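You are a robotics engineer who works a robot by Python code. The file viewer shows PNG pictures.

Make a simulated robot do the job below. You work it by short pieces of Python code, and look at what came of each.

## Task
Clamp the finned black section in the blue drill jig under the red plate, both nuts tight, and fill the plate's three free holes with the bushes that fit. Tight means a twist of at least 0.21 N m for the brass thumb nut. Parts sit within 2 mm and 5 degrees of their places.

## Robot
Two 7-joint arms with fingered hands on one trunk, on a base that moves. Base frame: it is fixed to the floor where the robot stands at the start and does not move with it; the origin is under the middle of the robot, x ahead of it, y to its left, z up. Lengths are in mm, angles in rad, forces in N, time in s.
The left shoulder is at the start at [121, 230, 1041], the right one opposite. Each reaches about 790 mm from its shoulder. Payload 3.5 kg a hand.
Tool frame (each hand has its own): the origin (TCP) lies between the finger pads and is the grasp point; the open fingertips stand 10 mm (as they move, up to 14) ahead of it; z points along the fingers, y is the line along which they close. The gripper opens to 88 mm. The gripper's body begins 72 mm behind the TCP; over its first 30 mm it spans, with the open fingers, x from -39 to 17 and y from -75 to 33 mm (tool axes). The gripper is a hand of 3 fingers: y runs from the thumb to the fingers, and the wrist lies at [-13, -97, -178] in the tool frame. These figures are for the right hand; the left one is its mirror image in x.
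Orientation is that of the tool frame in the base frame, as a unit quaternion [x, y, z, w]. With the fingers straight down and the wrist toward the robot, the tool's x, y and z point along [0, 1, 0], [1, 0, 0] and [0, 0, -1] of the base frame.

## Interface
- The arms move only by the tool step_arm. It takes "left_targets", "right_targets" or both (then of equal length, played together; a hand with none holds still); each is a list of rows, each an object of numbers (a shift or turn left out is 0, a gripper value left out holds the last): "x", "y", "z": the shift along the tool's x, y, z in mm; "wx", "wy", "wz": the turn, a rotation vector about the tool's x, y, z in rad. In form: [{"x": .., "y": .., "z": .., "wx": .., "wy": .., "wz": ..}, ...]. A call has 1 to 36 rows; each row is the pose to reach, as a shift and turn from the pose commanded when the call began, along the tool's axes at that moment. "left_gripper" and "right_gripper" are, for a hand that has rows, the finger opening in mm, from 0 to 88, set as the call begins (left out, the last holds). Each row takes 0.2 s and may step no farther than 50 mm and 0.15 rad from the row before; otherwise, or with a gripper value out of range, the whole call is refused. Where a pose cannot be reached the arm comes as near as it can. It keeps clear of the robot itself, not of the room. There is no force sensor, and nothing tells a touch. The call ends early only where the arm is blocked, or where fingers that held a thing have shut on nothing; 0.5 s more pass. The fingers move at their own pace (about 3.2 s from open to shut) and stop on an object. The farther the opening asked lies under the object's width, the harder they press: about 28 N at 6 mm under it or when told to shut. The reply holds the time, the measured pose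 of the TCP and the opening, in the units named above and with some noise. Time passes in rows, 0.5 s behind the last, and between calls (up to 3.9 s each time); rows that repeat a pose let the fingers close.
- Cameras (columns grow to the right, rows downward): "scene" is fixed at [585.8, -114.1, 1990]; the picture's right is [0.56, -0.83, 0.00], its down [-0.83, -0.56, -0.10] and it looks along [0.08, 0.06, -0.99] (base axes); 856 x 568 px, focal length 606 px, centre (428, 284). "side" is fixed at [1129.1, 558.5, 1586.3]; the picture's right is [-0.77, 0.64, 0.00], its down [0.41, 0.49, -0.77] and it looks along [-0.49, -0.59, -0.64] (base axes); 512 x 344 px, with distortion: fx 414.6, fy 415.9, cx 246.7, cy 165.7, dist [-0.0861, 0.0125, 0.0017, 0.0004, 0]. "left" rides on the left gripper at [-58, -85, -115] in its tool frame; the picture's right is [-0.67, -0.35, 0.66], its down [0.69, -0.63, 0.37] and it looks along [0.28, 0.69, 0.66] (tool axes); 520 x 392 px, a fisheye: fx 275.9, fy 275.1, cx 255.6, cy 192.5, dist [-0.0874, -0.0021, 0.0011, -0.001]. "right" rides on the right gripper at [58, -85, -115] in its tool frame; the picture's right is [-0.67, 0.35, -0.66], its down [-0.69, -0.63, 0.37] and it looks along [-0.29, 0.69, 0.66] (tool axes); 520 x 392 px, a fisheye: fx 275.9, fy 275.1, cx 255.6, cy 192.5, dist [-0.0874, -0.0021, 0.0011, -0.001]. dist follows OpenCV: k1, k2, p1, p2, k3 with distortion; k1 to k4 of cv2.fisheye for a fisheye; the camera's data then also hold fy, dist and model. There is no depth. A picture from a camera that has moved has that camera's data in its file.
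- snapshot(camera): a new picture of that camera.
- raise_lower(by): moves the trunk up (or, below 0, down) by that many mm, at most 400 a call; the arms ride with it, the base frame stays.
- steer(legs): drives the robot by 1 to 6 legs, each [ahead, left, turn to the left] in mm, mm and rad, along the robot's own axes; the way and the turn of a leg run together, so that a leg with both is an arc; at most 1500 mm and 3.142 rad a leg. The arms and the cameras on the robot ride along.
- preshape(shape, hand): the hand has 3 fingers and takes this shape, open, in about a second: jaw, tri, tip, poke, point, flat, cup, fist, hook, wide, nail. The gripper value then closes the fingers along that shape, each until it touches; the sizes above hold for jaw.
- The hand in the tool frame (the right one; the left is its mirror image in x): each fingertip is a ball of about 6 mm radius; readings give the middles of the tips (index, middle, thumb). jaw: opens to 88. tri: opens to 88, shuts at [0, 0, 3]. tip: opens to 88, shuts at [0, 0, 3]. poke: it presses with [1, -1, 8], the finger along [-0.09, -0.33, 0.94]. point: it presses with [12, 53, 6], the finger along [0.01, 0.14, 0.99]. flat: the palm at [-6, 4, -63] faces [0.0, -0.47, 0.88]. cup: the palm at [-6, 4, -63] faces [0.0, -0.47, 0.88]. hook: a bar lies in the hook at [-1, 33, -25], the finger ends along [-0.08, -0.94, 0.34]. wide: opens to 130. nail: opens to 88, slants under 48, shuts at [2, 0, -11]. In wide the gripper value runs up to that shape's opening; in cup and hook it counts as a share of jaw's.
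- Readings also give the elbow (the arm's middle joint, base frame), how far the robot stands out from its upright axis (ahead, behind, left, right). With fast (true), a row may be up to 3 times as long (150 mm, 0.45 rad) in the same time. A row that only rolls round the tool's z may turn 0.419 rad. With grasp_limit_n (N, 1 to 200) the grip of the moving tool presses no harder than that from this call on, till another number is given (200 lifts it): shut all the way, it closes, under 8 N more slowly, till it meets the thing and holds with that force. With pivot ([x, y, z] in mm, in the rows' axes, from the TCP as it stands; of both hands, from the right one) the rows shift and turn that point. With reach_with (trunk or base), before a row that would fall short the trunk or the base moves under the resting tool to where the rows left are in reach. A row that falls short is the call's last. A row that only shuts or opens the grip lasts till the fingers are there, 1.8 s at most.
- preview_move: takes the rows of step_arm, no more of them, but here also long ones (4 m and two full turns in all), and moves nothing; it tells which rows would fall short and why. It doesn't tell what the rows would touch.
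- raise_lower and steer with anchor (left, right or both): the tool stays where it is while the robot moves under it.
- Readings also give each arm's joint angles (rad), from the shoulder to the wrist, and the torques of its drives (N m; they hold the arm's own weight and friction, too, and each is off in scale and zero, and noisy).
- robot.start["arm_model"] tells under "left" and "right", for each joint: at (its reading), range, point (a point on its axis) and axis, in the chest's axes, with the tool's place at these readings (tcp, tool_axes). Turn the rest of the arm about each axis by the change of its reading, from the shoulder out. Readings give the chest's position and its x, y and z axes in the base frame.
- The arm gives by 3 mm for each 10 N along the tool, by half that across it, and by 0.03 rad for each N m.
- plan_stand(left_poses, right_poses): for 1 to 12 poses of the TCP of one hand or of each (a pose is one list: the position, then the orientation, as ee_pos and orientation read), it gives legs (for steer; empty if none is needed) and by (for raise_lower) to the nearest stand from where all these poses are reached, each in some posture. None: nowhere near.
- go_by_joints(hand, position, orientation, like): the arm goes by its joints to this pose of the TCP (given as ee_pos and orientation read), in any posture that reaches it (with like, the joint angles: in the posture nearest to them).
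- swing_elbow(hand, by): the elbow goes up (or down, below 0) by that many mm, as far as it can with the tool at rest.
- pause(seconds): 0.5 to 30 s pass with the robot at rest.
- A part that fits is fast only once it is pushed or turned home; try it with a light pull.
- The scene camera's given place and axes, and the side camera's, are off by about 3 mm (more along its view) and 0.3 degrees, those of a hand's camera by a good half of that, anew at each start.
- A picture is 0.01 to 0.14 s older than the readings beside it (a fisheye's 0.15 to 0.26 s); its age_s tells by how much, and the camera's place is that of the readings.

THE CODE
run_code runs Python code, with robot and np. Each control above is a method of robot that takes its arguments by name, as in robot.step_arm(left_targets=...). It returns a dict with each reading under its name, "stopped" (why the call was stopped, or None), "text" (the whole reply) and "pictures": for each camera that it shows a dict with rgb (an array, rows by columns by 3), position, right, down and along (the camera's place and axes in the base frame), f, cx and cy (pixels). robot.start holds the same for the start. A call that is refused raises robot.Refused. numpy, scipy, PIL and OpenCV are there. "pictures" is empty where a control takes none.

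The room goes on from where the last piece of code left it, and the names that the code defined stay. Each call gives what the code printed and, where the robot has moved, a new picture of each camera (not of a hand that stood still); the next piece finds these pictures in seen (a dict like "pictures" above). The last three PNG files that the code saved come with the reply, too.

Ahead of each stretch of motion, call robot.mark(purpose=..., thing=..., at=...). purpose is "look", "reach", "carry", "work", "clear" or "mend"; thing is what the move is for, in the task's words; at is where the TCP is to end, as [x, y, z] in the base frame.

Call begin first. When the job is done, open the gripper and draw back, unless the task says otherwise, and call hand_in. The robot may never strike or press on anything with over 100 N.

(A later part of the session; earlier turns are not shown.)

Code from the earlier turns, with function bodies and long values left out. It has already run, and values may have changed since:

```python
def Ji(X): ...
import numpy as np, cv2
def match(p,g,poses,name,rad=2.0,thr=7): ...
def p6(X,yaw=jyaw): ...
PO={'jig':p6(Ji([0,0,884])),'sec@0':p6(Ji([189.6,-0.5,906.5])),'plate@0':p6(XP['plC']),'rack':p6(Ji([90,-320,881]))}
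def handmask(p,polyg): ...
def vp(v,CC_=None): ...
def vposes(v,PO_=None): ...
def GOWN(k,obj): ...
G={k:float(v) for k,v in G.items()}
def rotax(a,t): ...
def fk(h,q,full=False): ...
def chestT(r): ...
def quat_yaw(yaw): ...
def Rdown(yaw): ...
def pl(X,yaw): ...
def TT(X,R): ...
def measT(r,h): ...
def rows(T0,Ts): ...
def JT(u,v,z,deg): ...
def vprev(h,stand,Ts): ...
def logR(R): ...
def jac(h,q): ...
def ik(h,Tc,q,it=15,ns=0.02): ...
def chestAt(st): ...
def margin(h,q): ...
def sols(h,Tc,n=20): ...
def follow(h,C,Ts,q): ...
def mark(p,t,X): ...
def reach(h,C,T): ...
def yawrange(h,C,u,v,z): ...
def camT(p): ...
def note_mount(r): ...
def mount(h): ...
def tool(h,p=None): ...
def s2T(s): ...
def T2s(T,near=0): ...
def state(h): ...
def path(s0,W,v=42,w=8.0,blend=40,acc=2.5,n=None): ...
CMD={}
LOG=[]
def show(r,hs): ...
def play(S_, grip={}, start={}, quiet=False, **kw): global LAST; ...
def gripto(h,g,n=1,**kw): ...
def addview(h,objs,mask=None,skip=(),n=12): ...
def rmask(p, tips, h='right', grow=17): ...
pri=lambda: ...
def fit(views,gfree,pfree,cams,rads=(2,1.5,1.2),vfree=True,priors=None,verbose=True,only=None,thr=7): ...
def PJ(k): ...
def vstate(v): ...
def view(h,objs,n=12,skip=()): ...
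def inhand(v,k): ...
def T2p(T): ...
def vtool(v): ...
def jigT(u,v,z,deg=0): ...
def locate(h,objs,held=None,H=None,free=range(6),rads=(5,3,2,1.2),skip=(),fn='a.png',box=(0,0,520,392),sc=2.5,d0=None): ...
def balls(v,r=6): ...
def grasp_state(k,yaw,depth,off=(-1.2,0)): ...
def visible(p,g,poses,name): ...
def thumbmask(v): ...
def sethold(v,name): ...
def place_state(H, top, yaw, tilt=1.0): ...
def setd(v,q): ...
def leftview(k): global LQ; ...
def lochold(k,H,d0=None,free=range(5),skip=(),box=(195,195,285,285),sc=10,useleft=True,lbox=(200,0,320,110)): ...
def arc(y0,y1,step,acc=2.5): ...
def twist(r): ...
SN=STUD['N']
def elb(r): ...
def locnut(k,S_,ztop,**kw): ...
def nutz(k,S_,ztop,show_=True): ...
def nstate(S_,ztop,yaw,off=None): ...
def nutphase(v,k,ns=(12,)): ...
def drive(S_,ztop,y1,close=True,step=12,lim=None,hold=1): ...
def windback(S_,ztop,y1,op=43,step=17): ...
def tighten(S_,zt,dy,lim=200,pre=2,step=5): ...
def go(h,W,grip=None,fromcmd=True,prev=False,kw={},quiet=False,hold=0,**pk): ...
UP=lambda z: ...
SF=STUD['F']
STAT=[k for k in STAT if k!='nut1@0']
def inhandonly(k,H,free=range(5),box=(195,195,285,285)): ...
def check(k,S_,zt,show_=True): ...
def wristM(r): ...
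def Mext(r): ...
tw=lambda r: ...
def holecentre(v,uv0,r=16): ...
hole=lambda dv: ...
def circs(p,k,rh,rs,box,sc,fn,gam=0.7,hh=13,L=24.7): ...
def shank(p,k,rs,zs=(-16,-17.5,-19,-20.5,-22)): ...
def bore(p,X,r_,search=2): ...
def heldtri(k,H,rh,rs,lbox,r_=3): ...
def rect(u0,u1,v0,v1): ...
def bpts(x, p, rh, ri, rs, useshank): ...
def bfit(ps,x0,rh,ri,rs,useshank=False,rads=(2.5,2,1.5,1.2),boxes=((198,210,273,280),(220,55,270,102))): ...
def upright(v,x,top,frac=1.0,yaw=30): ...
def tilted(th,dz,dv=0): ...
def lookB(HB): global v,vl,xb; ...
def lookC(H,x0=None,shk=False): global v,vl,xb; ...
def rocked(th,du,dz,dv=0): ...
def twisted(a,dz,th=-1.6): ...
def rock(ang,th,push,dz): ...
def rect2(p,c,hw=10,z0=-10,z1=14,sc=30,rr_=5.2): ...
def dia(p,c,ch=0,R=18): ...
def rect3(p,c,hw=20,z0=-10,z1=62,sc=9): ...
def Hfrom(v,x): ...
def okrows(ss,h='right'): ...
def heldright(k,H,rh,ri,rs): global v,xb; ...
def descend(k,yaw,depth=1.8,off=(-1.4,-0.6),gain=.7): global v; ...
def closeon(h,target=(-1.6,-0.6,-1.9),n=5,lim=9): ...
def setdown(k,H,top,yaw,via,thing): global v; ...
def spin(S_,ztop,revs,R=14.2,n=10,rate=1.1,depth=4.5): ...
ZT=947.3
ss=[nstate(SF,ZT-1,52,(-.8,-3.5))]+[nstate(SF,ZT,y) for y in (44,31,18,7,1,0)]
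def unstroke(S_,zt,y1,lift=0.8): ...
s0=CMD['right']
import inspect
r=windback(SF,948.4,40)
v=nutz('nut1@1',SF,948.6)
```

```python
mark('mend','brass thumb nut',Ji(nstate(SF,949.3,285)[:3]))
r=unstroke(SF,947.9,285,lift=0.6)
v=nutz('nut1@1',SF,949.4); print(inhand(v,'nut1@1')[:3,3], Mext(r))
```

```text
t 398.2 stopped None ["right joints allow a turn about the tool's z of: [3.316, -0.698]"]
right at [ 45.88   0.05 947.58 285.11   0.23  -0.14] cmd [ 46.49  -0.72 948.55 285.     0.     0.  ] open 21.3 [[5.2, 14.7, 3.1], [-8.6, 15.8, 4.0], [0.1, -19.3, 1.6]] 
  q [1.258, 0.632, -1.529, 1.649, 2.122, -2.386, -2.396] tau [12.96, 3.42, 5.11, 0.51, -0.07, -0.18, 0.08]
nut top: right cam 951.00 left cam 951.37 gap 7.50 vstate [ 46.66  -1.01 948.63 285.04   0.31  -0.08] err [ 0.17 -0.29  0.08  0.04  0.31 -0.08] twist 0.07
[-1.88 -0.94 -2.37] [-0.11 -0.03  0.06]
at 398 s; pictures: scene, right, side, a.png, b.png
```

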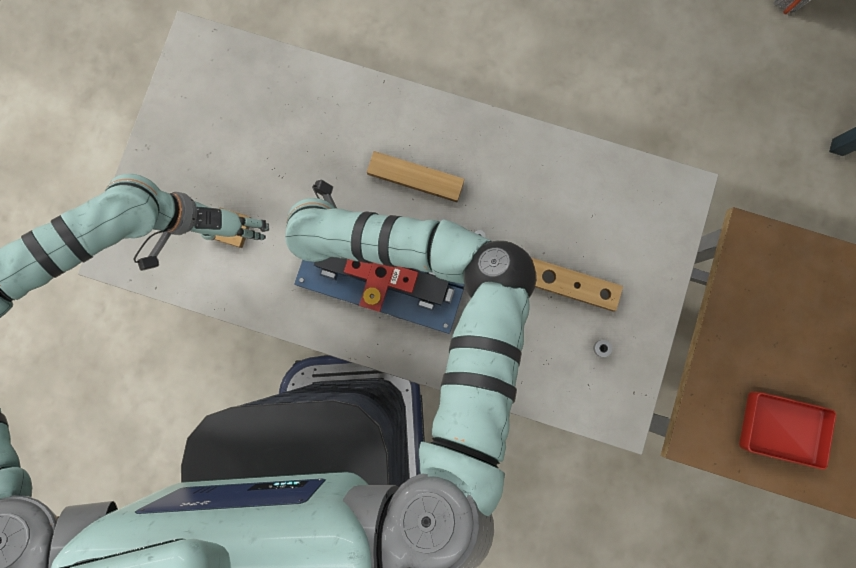

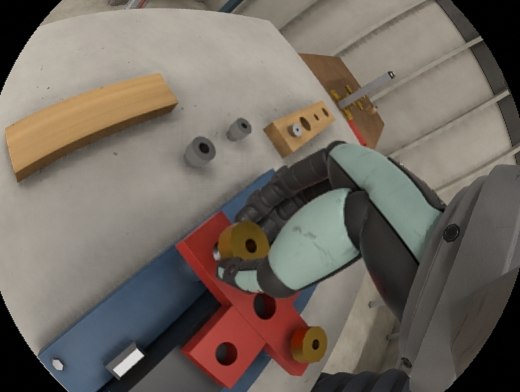

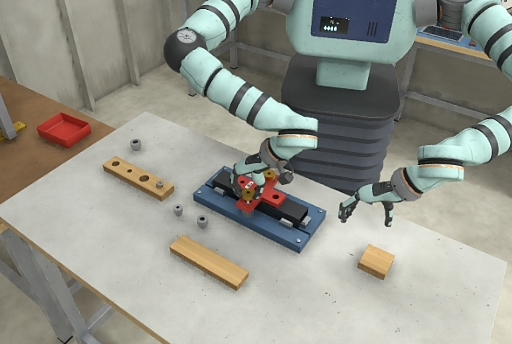

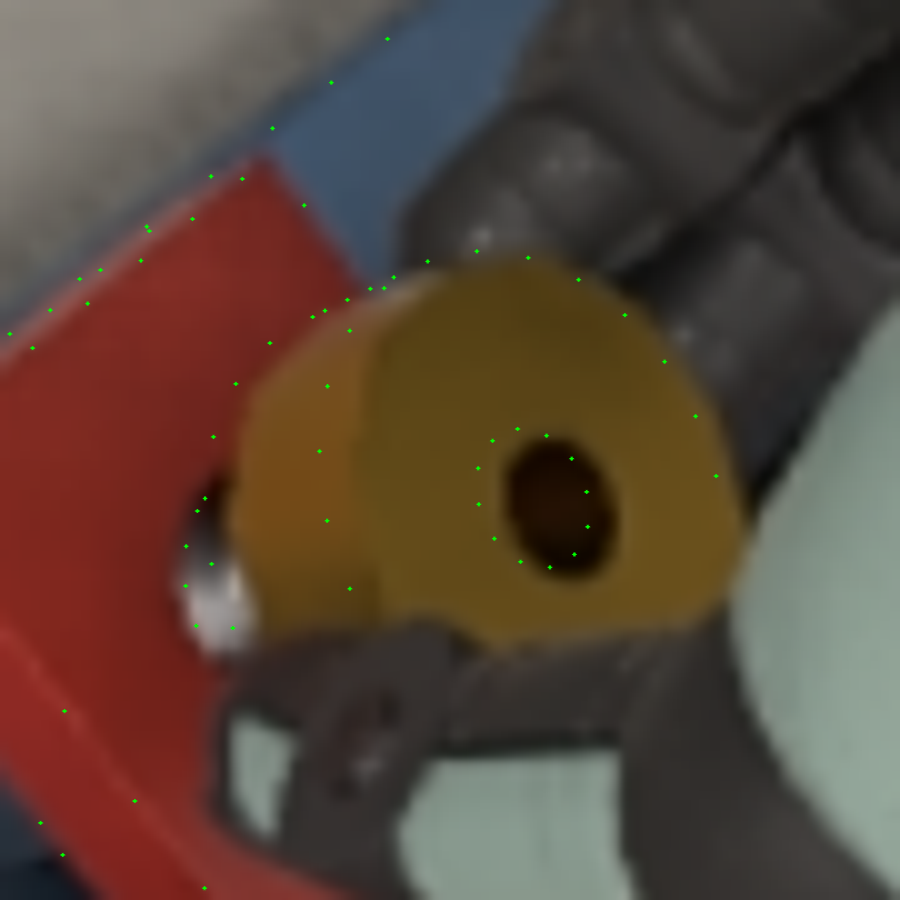

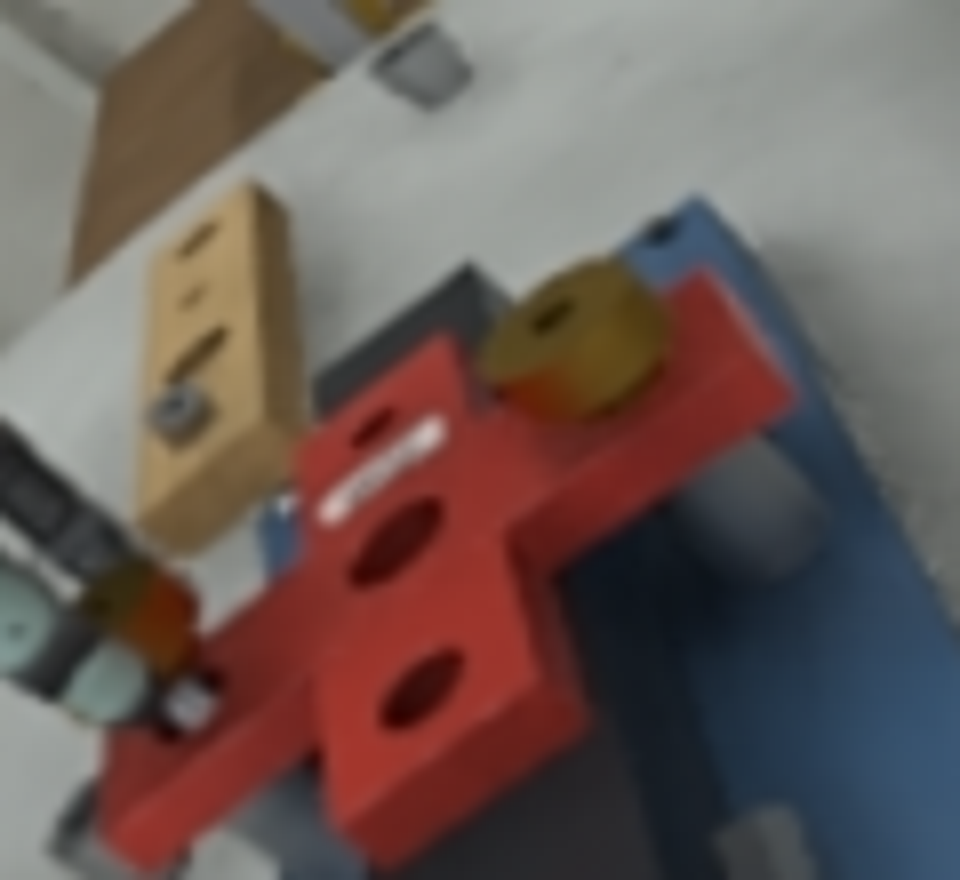

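```python
print(STAT, list(PO.keys()), list(G.keys()))
for k in PO: print(k,PJ(k))
```

```text
['jig', 'rack', 'bushD@0', 'sec@2', 'plate@2', 'nut2@2', 'bushC@3', 'bushB@3', 'bushA@3'] ['jig', 'sec@0', 'plate@0', 'rack', 'nut1@0', 'nut2@0', 'bushA@0', 'bushB@0', 'bushC@0', 'bushD@0', 'sec@1', 'sec@7', 'sec@8', 'sec@2', 'plate@1', 'plate@2', 'nut2@1', 'nut2@2', 'nut1@1', 'nut1@2', 'bushA@1', 'bushA@2', 'bushB@1', 'bushB@2', 'bushC@1', 'bushC@3', 'bushB@3', 'bushA@3'] ['jw', 'jl', 'jh', 'sd', 'ch', 'cF', 'cN', 'sw', 'sl', 'sh', 'sf', 'pa', 'pb', 'pc', 'pd', 'ph', 'pu', 'pv', 'hC', 'hF', 'hN', 'hL', 'hR', 'nr', 'nh', 'ni', 'bh', 'brA', 'biA', 'brB', 'biB', 'brC', 'biC', 'brD', 'biD', 'rw', 'rl', 'rp', 'r1', 'r2']
jig [ -1.41  -0.57 885.17  -0.04   0.     0.  ]
sec@0 [188.31  -0.54 909.29  -0.08   0.     0.  ]
plate@0 [ -1.08 299.12 893.8   -0.02   0.     0.  ]
rack [  88.2  -319.99  881.57   -0.04    0.      0.  ]
nut1@0 [303.28 -58.96 877.47  -0.02   0.     0.  ]
nut2@0 [ 115.83 -486.96  877.55   -0.02    0.      0.  ]
bushA@0 [-136.4  -117.2   885.92   -0.02    0.      0.  ]
bushB@0 [  88.33 -239.13  894.55   -0.02    0.      0.  ]
bushC@0 [  88.31 -346.84  894.29   -0.02    0.      0.  ]
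bushD@0 [  -8.47 -423.25  885.92   -0.02    0.      0.  ]
sec@1 [  -0.63   -0.06  916.32 -179.81    0.1     0.12]
sec@7 [  -2.28   -0.26  983.34 -178.49    0.54    0.4 ]
sec@8 [  -0.4    -1.14  941.42 -181.83    0.86   -0.12]
sec@2 [  -1.49    0.04  915.37 -179.71    0.      0.  ]
plate@1 [ -1.51  -0.88 927.88   0.5    0.06  -0.13]
plate@2 [ -1.46  -0.56 927.5    0.35  -0.14  -0.15]
nut2@1 [-47.41  -0.53 943.89  -0.02   0.     0.  ]
nut2@2 [-47.41  -0.53 943.6   -0.02   0.     0.  ]
nut1@1 [ 44.59  -0.6  951.    -0.02   0.     0.  ]
nut1@2 [ 44.59  -0.6  943.45  -0.02   0.     0.  ]
bushA@1 [117.98 -76.73 886.05 144.95  -0.14  -0.12]
bushA@2 [ -1.46  -0.56 940.6   -0.02   0.     0.  ]
bushB@1 [ 122.24 -148.86  885.66  125.98    0.13    0.  ]
bushB@2 [ -1.6   45.3  940.55  -0.02   0.     0.  ]
bushC@1 [  89.65 -240.1   897.42  117.92   -3.02   -5.03]
bushC@3 [  88.4  -239.6   894.55   -0.02    0.      0.  ]
bushB@3 [ 122.2  -148.9   885.9    -0.02    0.      0.  ]
bushA@3 [118.   -76.7  885.9   -0.02   0.     0.  ]
at 398 s; pictures: none, as the robot has not moved
```

```python
H0=TT([-1.7,-.7,-2.8],np.diag([1,-1,-1.]))
Hn1=inhandonly('nut1@1',H0,free=[0,1,2])
for top,yaw in (([115,10,877.5],230),([115,10,877.5],200),([115,10,877.5],150)):
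    t=place_state(Hn1,top,yaw,1.0)+UP(-1.0); s0=CMD['right']
    ss=list(path(s0,[s0+UP(28),np.r_[t[:2],t[2]+85,t[3:]],t+UP(5)],blend=30))+[t+UP(1.5),t,t]
    print(top,yaw,len(ss)); okrows(ss)
```

```text
inhand [-2.67 -1.74 -4.51] [-0.  0.]
[115, 10, 877.5] 230 14
every row is in reach
[115, 10, 877.5] 200 18
right hand would fall short: row 15, 16, 17, 18 (row 15: the arm is stretched; short by 13.0 mm and 0.0 rad; the last pose is in reach with the trunk moved by -100.0 mm; with reach_with the robot looks for a place from which the rows are in reach)
[115, 10, 877.5] 150 24
every row is in reach
at 398 s; pictures: scene, side, a.png
```

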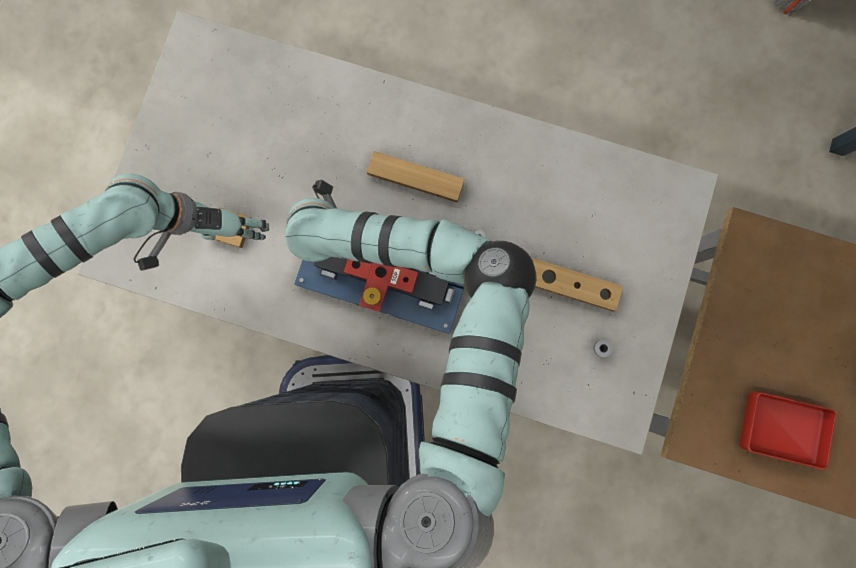

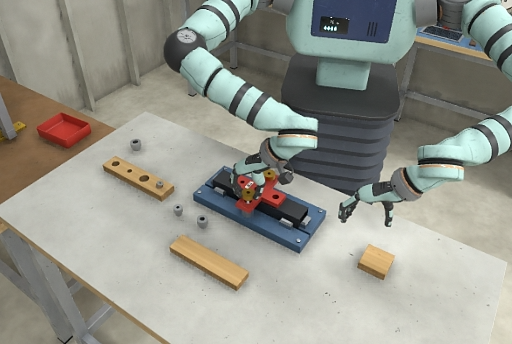

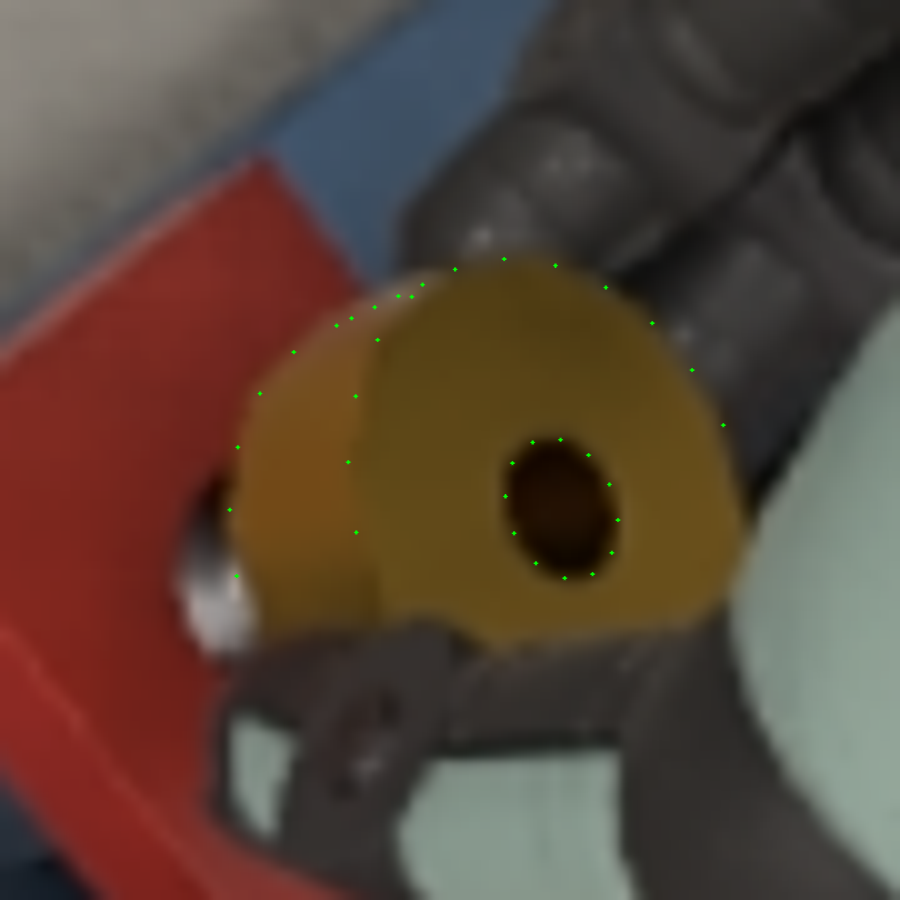

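```python
Hn1=TT([-3.1,-1.0,-3.5],np.diag([1,-1,-1.]))
s0=CMD['right']
PO['nut1@3']=PO['nut1@1'].copy()
ok=setdown('nut1@3',Hn1,[120,10,877.5],130,[s0+UP(6),s0+UP(26),[112,8,962,140]],'brass thumb nut')
```

```text
every row is in reach
t 403.4 stopped None ["right joints allow a turn about the tool's z of: [0.873, -0.524]"]
right at [116.25  10.17 873.32 130.35   0.36   0.09] cmd [116.98   8.77 873.   130.     0.     0.  ] open 21.3 [[5.2, 14.7, 3.1], [-8.8, 16.7, 3.3], [0.1, -19.3, 1.6]] 
  q [0.979, 0.667, -1.201, 0.92, 2.429, -1.431, -1.333] tau [13.14, 5.12, 3.99, 0.21, 0.06, 0.16, -0.01]
[ 0.23 -0.16  0.04]
top [119.04  12.31 878.11] vstate-cmd [-0.93  2.05  1.61  0.42  0.14  0.06]
at 403 s; pictures: scene, right, side, a.png
```

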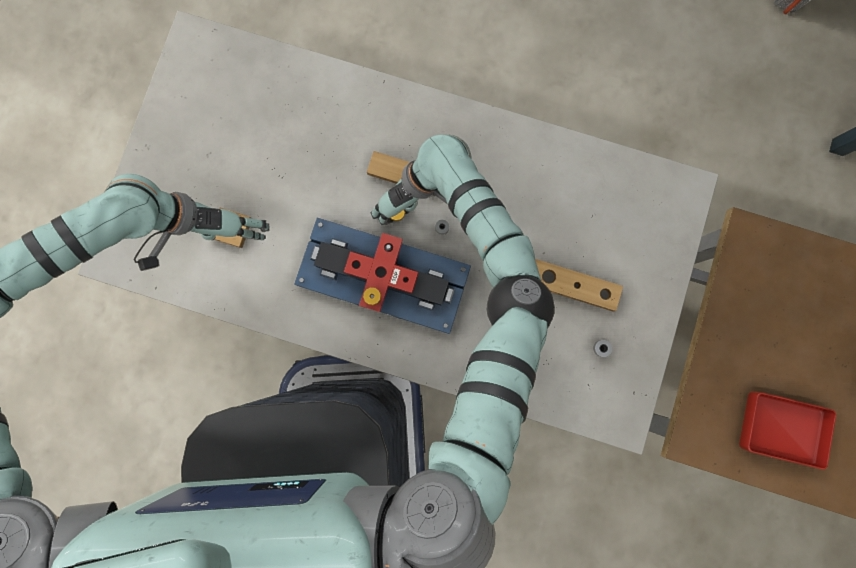

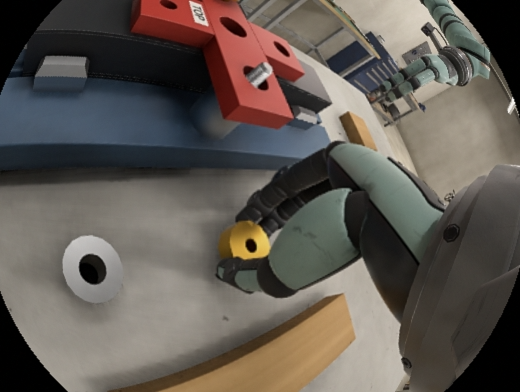

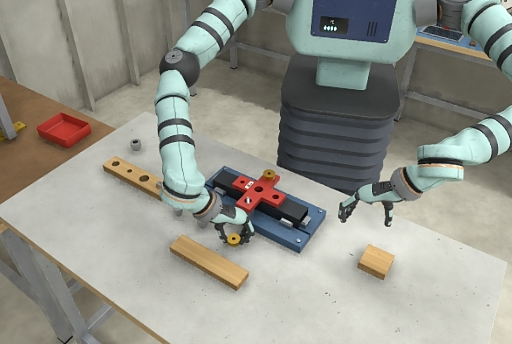

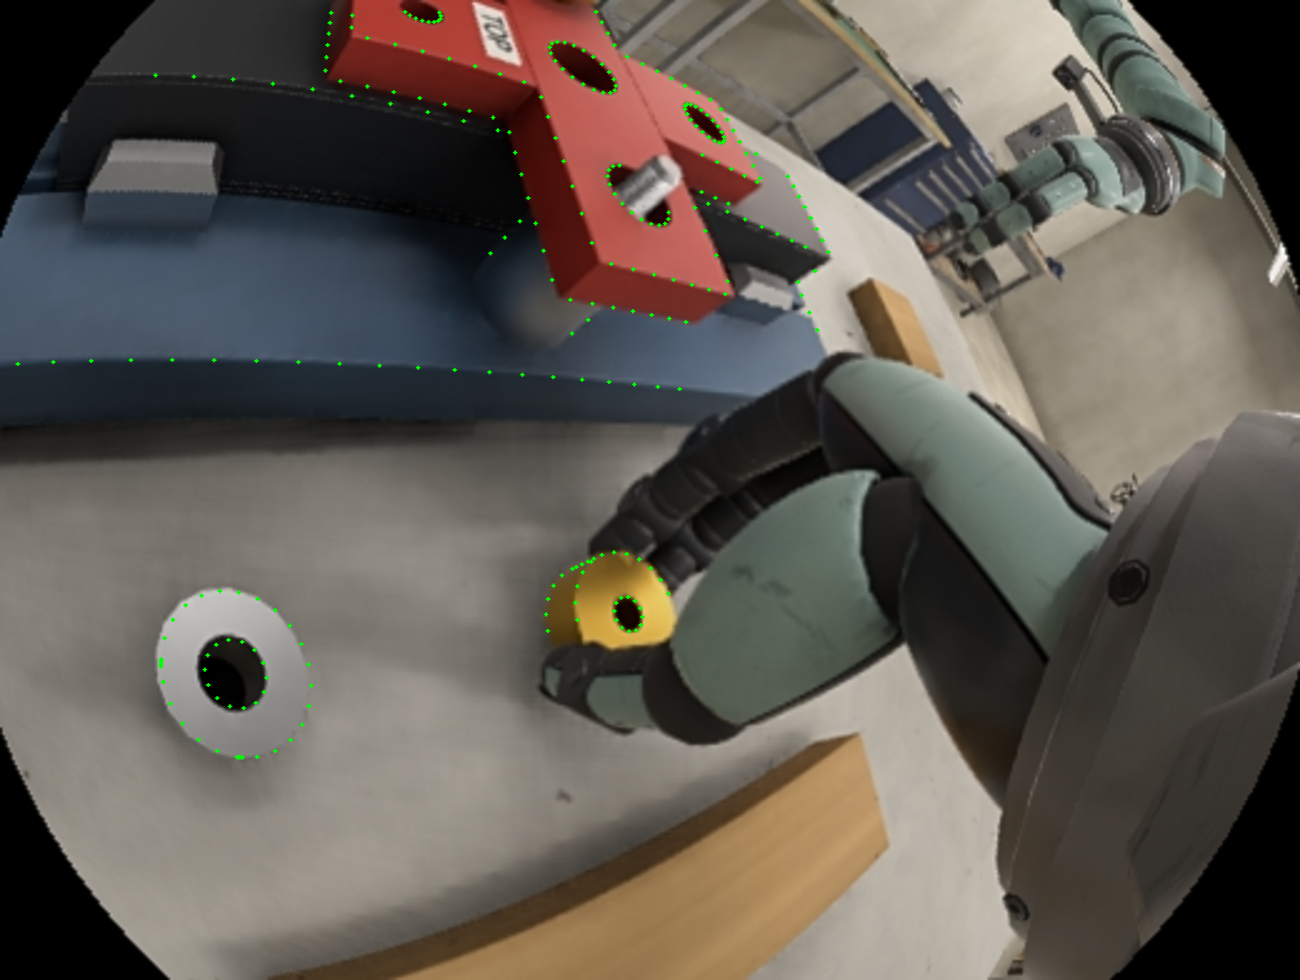

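```python
print(len(LOG))
for i in range(len(LOG)-22,len(LOG)):
    L=LOG[i]
    try: t_=tw(L)
    except Exception as e: t_=np.nan
    print(i,L.get('time'),L['cmd']['right'][:4],L['st']['right'][:4],L['right_opening'],'tw %.2f'%t_,L['stopped'],L['right_fingertips'])
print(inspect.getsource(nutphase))
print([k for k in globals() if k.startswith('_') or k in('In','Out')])
import linecache; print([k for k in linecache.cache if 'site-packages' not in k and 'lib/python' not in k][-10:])
```

```text
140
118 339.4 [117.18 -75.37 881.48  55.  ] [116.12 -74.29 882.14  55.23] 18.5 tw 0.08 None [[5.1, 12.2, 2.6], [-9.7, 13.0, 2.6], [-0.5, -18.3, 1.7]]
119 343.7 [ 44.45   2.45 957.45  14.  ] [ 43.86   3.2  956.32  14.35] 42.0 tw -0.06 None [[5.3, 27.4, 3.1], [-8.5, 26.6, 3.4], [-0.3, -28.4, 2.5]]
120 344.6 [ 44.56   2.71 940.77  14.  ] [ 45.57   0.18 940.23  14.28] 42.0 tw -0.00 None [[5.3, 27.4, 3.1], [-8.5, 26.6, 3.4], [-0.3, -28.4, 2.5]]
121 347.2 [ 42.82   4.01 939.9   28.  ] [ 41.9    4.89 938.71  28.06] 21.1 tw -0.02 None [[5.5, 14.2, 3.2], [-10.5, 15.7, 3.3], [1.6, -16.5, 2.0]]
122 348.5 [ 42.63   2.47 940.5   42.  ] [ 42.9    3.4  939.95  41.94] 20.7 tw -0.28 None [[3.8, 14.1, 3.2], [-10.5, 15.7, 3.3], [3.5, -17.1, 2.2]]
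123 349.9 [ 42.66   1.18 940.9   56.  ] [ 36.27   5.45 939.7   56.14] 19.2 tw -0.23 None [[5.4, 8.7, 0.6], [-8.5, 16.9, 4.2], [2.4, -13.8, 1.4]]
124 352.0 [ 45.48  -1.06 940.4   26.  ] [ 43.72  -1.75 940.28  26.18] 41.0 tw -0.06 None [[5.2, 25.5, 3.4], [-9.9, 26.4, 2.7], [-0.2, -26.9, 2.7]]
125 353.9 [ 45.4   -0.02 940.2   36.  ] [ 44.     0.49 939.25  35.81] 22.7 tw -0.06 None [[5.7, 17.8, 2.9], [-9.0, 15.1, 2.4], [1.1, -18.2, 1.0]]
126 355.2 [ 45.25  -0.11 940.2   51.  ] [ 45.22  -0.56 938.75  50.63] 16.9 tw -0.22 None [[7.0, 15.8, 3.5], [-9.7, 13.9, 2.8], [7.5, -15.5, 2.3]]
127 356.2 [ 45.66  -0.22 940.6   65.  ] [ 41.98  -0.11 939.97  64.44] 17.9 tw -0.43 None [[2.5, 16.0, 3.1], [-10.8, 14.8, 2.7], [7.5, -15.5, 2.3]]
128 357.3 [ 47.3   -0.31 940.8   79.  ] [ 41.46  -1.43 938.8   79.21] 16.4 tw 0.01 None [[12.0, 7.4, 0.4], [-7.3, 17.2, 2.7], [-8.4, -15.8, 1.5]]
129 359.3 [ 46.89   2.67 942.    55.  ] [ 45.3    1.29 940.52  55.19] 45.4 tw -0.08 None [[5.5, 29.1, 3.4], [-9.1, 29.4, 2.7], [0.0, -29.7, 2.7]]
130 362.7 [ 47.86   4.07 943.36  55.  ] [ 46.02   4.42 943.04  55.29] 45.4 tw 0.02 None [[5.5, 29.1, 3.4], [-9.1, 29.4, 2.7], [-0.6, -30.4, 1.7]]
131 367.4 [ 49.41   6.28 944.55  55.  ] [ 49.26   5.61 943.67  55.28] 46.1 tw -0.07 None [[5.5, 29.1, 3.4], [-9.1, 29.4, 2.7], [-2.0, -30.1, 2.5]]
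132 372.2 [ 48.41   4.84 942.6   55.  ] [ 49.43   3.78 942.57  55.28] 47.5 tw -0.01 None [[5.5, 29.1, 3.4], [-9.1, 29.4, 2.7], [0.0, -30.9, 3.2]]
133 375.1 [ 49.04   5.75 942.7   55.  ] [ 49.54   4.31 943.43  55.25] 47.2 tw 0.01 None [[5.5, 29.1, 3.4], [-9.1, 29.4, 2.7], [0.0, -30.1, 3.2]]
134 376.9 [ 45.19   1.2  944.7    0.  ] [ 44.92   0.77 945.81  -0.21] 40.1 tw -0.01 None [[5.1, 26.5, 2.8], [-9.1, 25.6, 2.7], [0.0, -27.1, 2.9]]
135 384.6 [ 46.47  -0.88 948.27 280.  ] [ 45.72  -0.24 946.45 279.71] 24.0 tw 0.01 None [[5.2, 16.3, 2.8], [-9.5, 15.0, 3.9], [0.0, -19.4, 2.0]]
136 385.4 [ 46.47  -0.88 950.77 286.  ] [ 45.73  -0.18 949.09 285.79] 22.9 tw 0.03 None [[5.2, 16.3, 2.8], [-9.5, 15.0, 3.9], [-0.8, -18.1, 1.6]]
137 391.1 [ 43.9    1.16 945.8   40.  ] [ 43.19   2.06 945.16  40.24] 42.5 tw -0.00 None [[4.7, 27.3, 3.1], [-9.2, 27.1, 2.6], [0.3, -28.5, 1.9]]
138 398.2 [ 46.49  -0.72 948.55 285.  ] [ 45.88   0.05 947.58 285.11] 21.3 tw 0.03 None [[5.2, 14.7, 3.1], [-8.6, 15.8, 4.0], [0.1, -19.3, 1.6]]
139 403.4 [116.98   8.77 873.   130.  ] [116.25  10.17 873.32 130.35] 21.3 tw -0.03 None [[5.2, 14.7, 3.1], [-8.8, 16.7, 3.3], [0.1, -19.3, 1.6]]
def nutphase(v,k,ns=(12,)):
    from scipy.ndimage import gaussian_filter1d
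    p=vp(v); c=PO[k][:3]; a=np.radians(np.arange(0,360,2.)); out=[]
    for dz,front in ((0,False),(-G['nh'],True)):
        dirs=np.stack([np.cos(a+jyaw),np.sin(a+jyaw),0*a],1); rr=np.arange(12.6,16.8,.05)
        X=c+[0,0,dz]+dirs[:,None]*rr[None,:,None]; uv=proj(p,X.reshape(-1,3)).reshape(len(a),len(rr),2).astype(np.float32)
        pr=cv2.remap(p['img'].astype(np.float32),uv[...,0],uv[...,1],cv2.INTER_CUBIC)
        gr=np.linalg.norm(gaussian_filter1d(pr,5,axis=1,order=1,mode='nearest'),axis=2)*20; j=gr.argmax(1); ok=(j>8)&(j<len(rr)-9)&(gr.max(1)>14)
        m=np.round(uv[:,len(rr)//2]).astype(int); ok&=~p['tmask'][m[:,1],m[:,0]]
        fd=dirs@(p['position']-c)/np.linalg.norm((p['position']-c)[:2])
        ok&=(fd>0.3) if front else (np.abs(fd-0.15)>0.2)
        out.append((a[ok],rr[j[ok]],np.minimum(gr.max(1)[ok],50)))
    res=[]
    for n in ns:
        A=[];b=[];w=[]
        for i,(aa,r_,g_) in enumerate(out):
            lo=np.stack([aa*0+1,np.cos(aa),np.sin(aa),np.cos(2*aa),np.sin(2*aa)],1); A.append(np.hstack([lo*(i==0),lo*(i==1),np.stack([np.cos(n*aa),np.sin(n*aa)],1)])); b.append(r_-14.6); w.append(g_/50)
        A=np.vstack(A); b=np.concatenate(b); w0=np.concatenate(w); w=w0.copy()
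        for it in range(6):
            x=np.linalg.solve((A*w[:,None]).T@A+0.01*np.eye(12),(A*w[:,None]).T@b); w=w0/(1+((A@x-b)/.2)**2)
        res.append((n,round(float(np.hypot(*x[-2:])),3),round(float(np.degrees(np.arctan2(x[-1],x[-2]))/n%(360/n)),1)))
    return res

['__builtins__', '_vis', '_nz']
at 403 s; pictures: none, as the robot has not moved
```

```python
s0=CMD['right']; PO['nut1@3']=p6(Ji([119.1,12.2,877.5]))
g=grasp_state('nut2@2',24,3.0,(0.3,-0.8))
pre=[s0,s0,s0+UP(1),s0+UP(6),s0+UP(18)]
W=[s0+[0,0,95,-14,0,0],np.r_[g[:2]+[12,0],978,26,0,0],g+UP(17)]
ss=pre+list(path(pre[-1],W,blend=30)); ss.append(ss[-1]); print(np.round(ss)[4:])
if okrows(ss):
    mark('mend','brass thumb nut',Ji(g[:3]))
    r=play({'right':ss},{'right':43},{'right':s0}); STAT.append('nut1@3')
    v=locate('right',STAT,fn=None); h=inhand(v,'nut2@2')[:3,3]; print(h)
    h=descend('nut2@2',24,2.8,(0.3,-0.8)); STAT.remove('nut2@2')
    v,ph=check('nut2@1',SN,943.6)
```

```text
[[117.   9. 891. 130.   0.   0.]
 [117.   9. 907. 127.   0.   0.]
 [117.   9. 938. 121.   0.   0.]
 [113.   9. 965. 114.   0.   0.]
 [101.   8. 969. 106.   0.   0.]
 [ 88.   7. 970.  99.   0.   0.]
 [ 76.   6. 971.  91.   0.   0.]
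 [ 63.   5. 972.  84.   0.   0.]
 [ 50.   5. 972.  76.   0.   0.]
 [ 38.   4. 973.  69.   0.   0.]
 [ 25.   3. 974.  61.   0.   0.]
 [ 13.   2. 975.  54.   0.   0.]
 [ -0.   2. 976.  46.   0.   0.]
 [-13.   1. 977.  39.   0.   0.]
 [-25.   0. 977.  31.   0.   0.]
 [-38.  -0. 971.  25.   0.   0.]
 [-47.  -0. 958.  24.   0.   0.]
 [-47.  -0. 958.  24.   0.   0.]]
every row is in reach
t 409.1 stopped None ["right joints allow a turn about the tool's z of: [0.524, -1.222]"]
right at [-47.96   0.65 955.39  24.01  -0.12   0.28] cmd [-46.55  -0.48 957.6   24.     0.     0.  ] open 42.0 [[5.4, 26.1, 3.2], [-8.9, 26.6, 4.1], [-0.6, -28.2, 3.7]] 
  q [0.764, 0.946, -1.304, 2.4, 0.857, -1.84, 2.135] tau [8.14, 3.86, 4.2, 2.12, -0.31, -0.09, 0.0]
n 354 mad px 0.187 [0.19]
 d right [ 3.99 -0.53 -0.43 -9.13  4.48 -2.82] in J [ 2.21 -1.41  3.08]
vstate [-45.62   0.84 958.34  24.33   0.38   0.27] cmd [-46.55  -0.48 957.6   24.     0.     0.  ]
[-0.64 -2.18 14.74]
t 410.2 stopped None ["right joints allow a turn about the tool's z of: [0.524, -1.571]"]
right at [-47.57  -0.73 940.52  24.07  -0.22   0.17] cmd [-47.21  -1.41 940.08  24.     0.     0.  ] open 42.0 [[5.4, 26.1, 3.2], [-8.9, 26.6, 4.1], [-0.6, -28.2, 3.7]] 
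  q [0.735, 0.935, -1.326, 2.365, 0.789, -1.794, 2.112] tau [7.97, 3.8, 4.09, 2.37, -0.32, 0.0, 0.0]
n 330 mad px 0.176 [0.18]
 d right [ 0.24  0.78  0.13 -0.99  0.61 -1.19] in J [ 0.01 -0.8  -0.21]
vstate [-47.57  -1.34 940.27  24.07  -0.13   0.17] cmd [-47.21  -1.41 940.08  24.     0.     0.  ]
in hand [ 0.66  0.46 -3.33]
nut top: right cam 943.54 left cam 943.31 gap 0.04 vstate [-47.57  -1.35 940.22  24.07  -0.12   0.14] err [-0.37  0.07  0.15  0.07 -0.12  0.14] twist -0.06
   phase (12, 0.185, 25.3) in hand 1.2 nut in hand [ 0.67  0.44 -3.32]
at 410 s; pictures: scene, right, side, a.png, b.png
```

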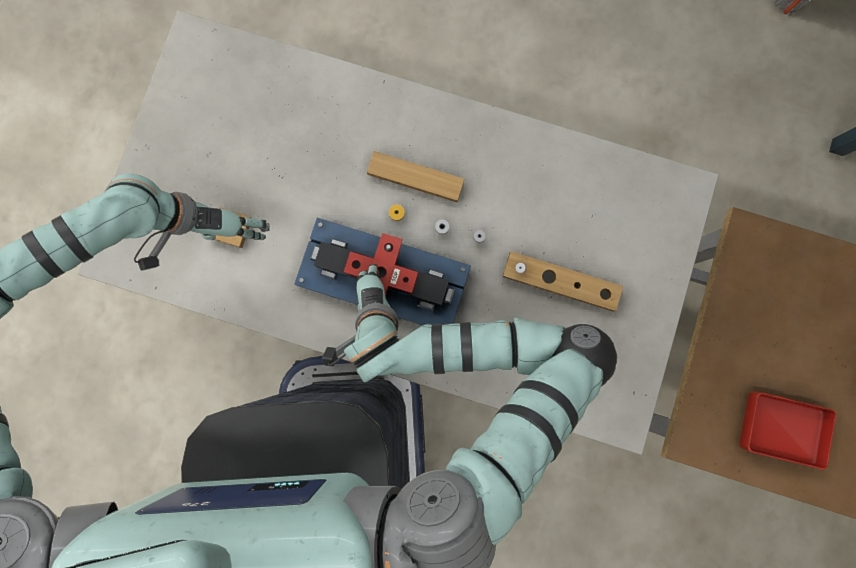

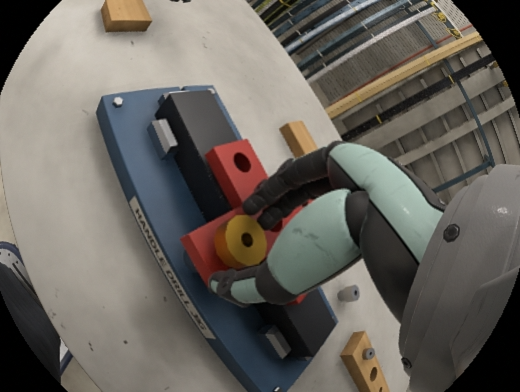

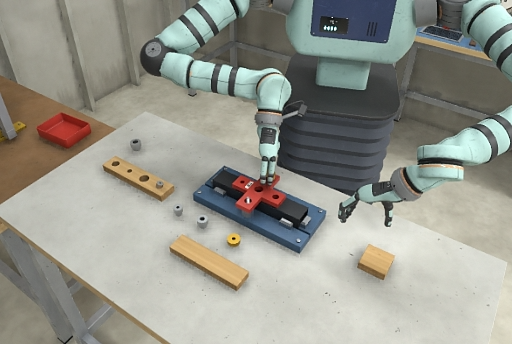

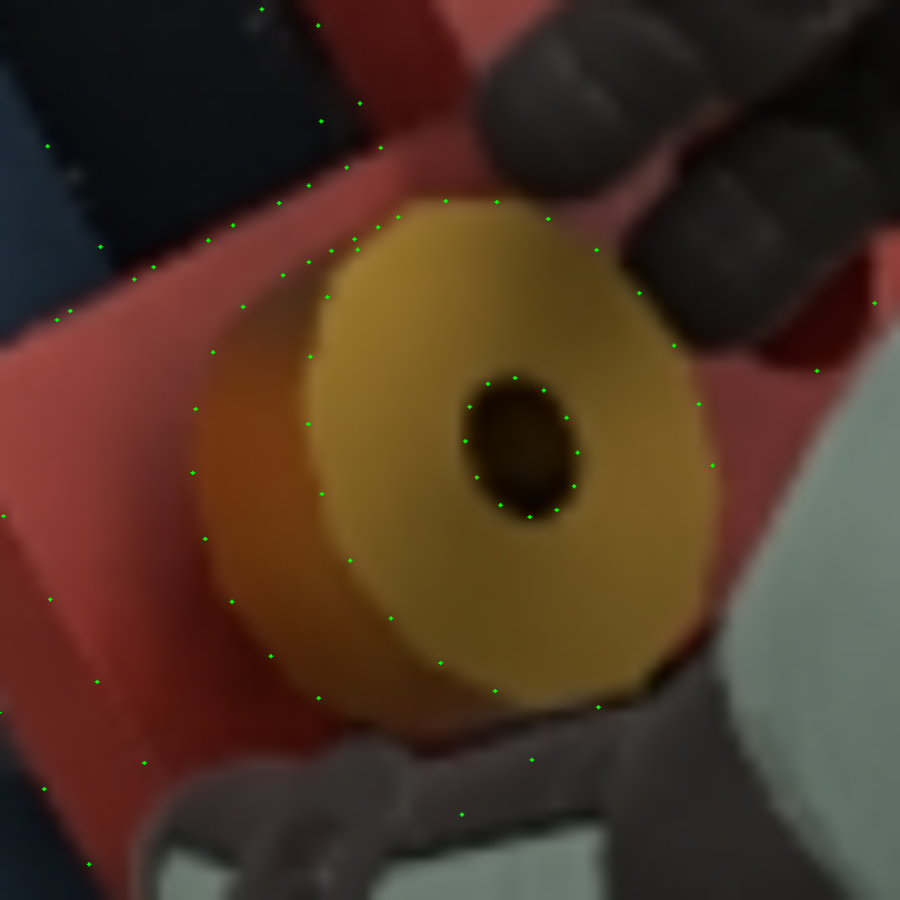

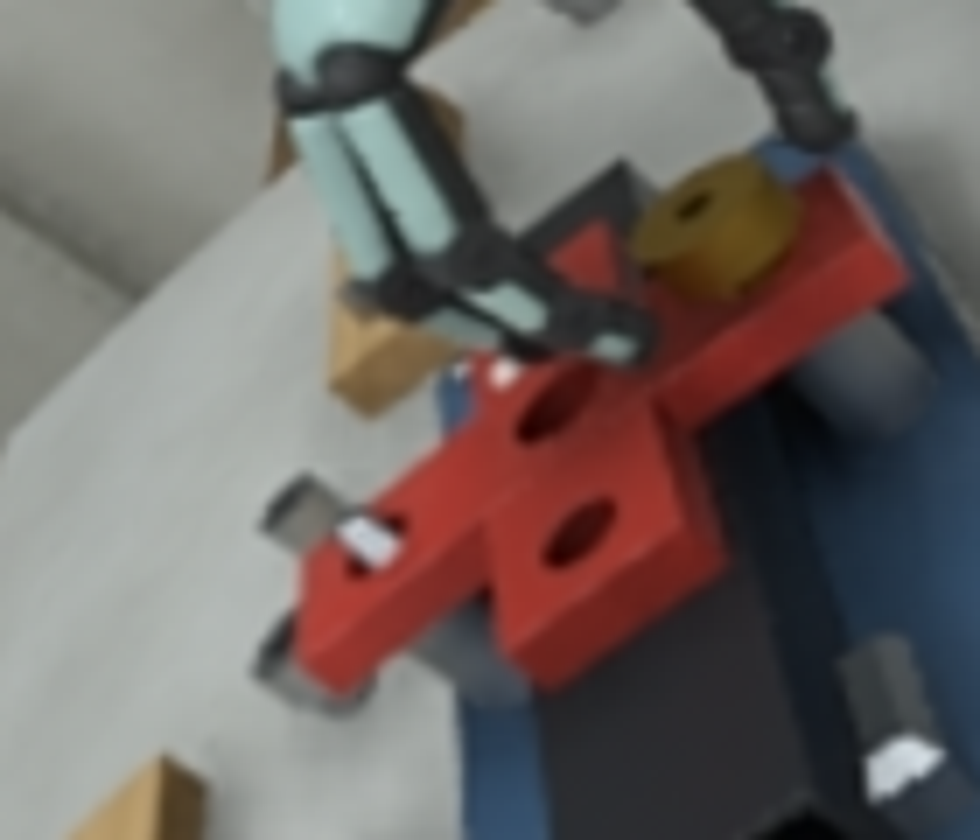

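```python
s0=CMD['right']; ZT=942.8
ss=[nstate(SN,ZT,24,(0.2,-1.2))]*4+[nstate(SN,ZT,24+d,(o,-1.1)) for d,o in ((2,0.2),(6,0.2),(10,0.2))]
r=play({'right':ss},{'right':0},{'right':s0},grasp_limit_n=14)
v,ph=check('nut2@1',SN,943.5); print('tw',tw(r),Mext(r)); h=inhand(v,'nut2@1')[:3,3]
if -2.0<h[0]<2.5:
    s0=CMD['right']
    ss=[nstate(SN,ZT,34+d,(o,-0.8)) for d,o in ((2,0.2),(6,0.2),(11,0.3),(15,0.4))]
    r=play({'right':ss},{'right':0},{'right':s0},grasp_limit_n=200)
    v,ph=check('nut2@1',SN,943.5); print('tw',tw(r),Mext(r))
```

```text
t 412.0 stopped None ["right joints allow a turn about the tool's z of: [0.698, -1.396]"]
right at [-47.15  -0.73 938.82  34.15   0.16   0.07] cmd [-46.38  -0.08 940.2   34.     0.     0.  ] open 20.7 [[4.2, 17.4, 2.5], [-8.6, 14.1, 4.0], [1.9, -19.2, 1.9]] 
  q [0.78, 1.009, -1.379, 2.365, 0.7, -1.552, 1.908] tau [7.95, 3.7, 4.79, 3.58, -0.52, 0.35, 0.03]
nut top: right cam 943.34 left cam 943.25 gap -0.16 vstate [-46.17  -0.77 939.59  33.4   -0.12  -0.2 ] err [ 0.21 -0.69 -0.61 -0.6  -0.12 -0.2 ] twist -0.12
   phase (12, 0.244, 26.2) in hand 22.8 nut in hand [ 0.88 -0.88 -3.75]
tw -0.13360847818929725 [-0.25  0.42 -0.35]
t 413.3 stopped None ["right joints allow a turn about the tool's z of: [1.047, -0.873]"]
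right at [-48.42   0.82 938.91  49.13   0.09   0.05] cmd [-46.58  -0.19 940.2   49.     0.     0.  ] open 17.3 [[2.8, 14.6, 2.6], [-10.0, 15.1, 4.6], [2.6, -17.3, 2.5]] 
  q [0.833, 1.096, -1.428, 2.346, 0.639, -1.223, 1.585] tau [8.19, 7.2, 4.32, 1.08, -0.37, -0.45, -0.14]
nut top: right cam 943.33 left cam 943.23 gap -0.17 vstate [-47.28   0.21 939.32  48.38   0.27  -0.  ] err [-0.7   0.4  -0.88 -0.62  0.27 -0.  ] twist -0.10
   phase (12, 0.178, 25.2) in hand 6.8 nut in hand [-0.38 -0.63 -4.01]
tw -0.1190609478788314 [ 0.18 -0.51  0.15]
at 413 s; pictures: scene, right, side, a.png, b.png
```

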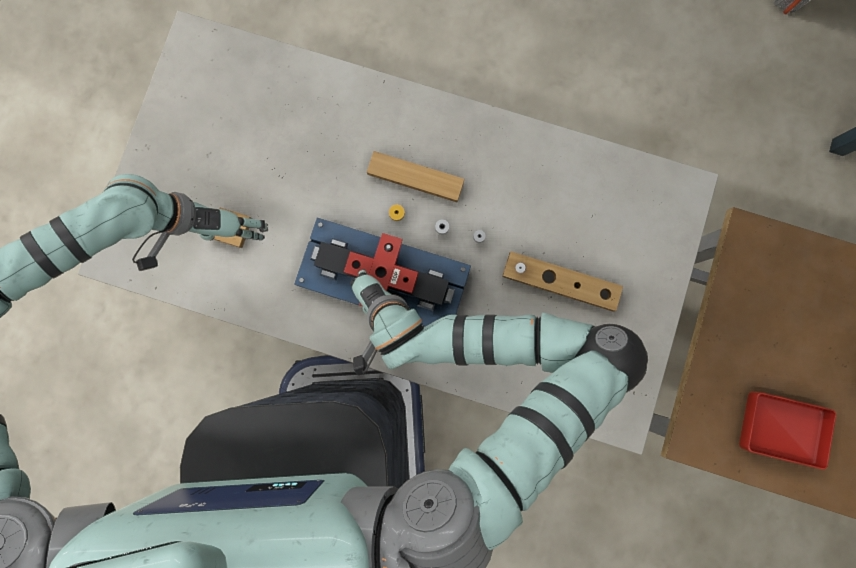

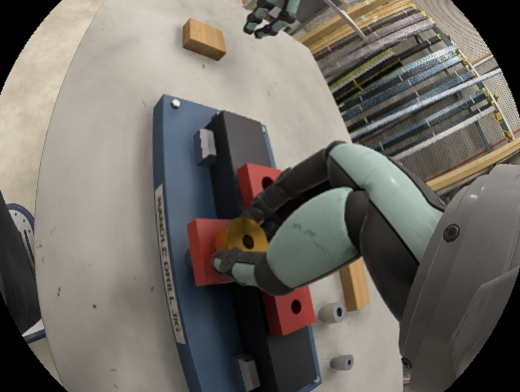

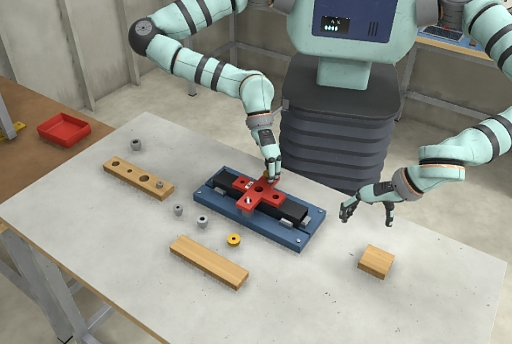

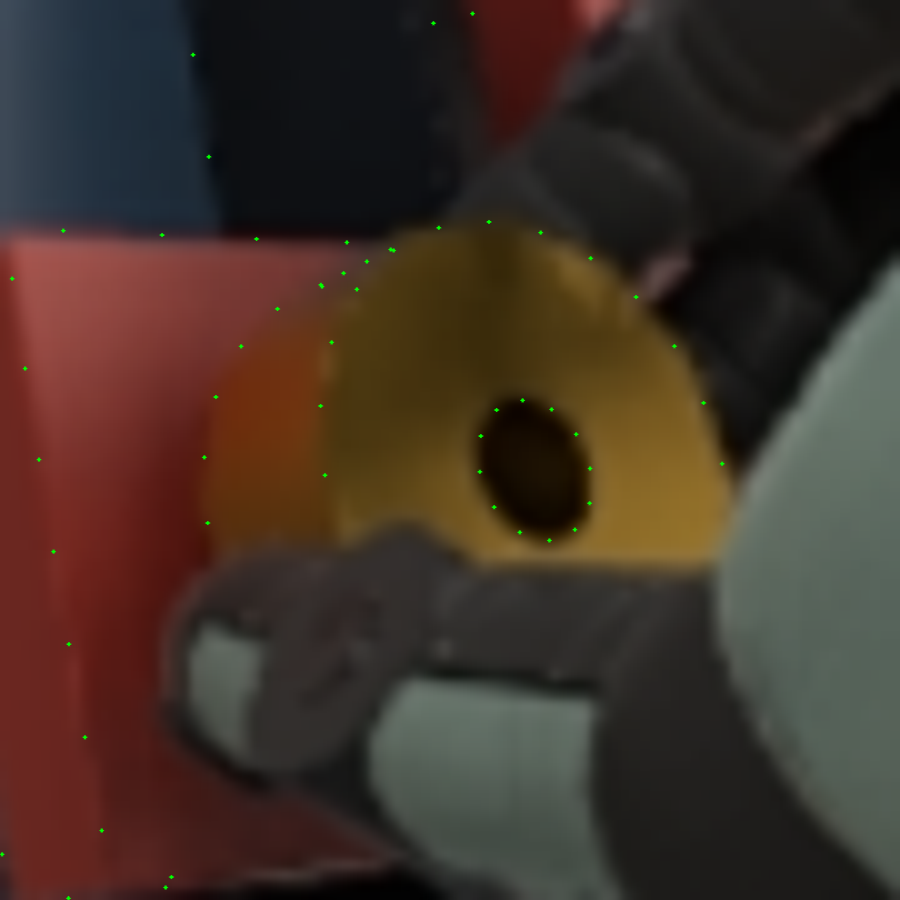

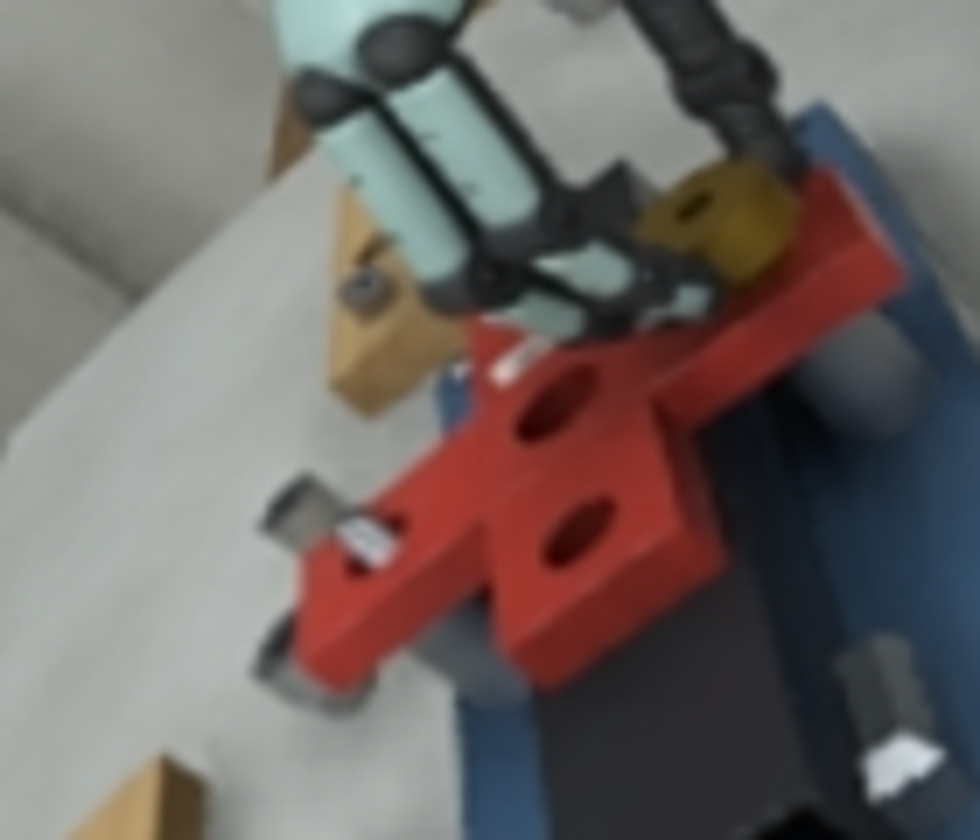

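```python
s0=CMD['right']; ZT=943.3
ss=[nstate(SN,ZT,49+d,(o,-0.8)) for d,o in ((4,0.6),(11,0.9),(16,1.1))]
r=play({'right':ss},{},{'right':s0})
v,ph=check('nut2@1',SN,943.5); print('tw',tw(r),Mext(r))
```

```text
t 414.3 stopped None ["right joints allow a turn about the tool's z of: [1.396, -0.873]"]
right at [-49.46   1.73 939.09  64.49   0.24  -0.08] cmd [-46.07  -0.27 940.7   65.     0.     0.  ] open 16.1 [[5.6, 13.2, 2.9], [-9.2, 14.1, 4.0], [5.6, -15.7, 2.0]] 
  q [0.937, 1.161, -1.52, 2.306, 0.651, -0.911, 1.253] tau [9.5, 8.03, 4.94, 0.52, -0.58, -0.64, -0.41]
nut top: right cam 943.23 left cam 943.25 gap -0.28 vstate [-47.8    0.8  939.02  64.12   0.44  -0.06] err [-1.73  1.08 -1.68 -0.88  0.44 -0.06] twist -0.38
   phase (12, 0.258, 25.0) in hand 20.9 nut in hand [-0.9  -1.03 -4.21]
tw -0.39723300650773 [ 0.3  -0.76 -0.  ]
at 414 s; pictures: scene, right, side, a.png, b.png
```

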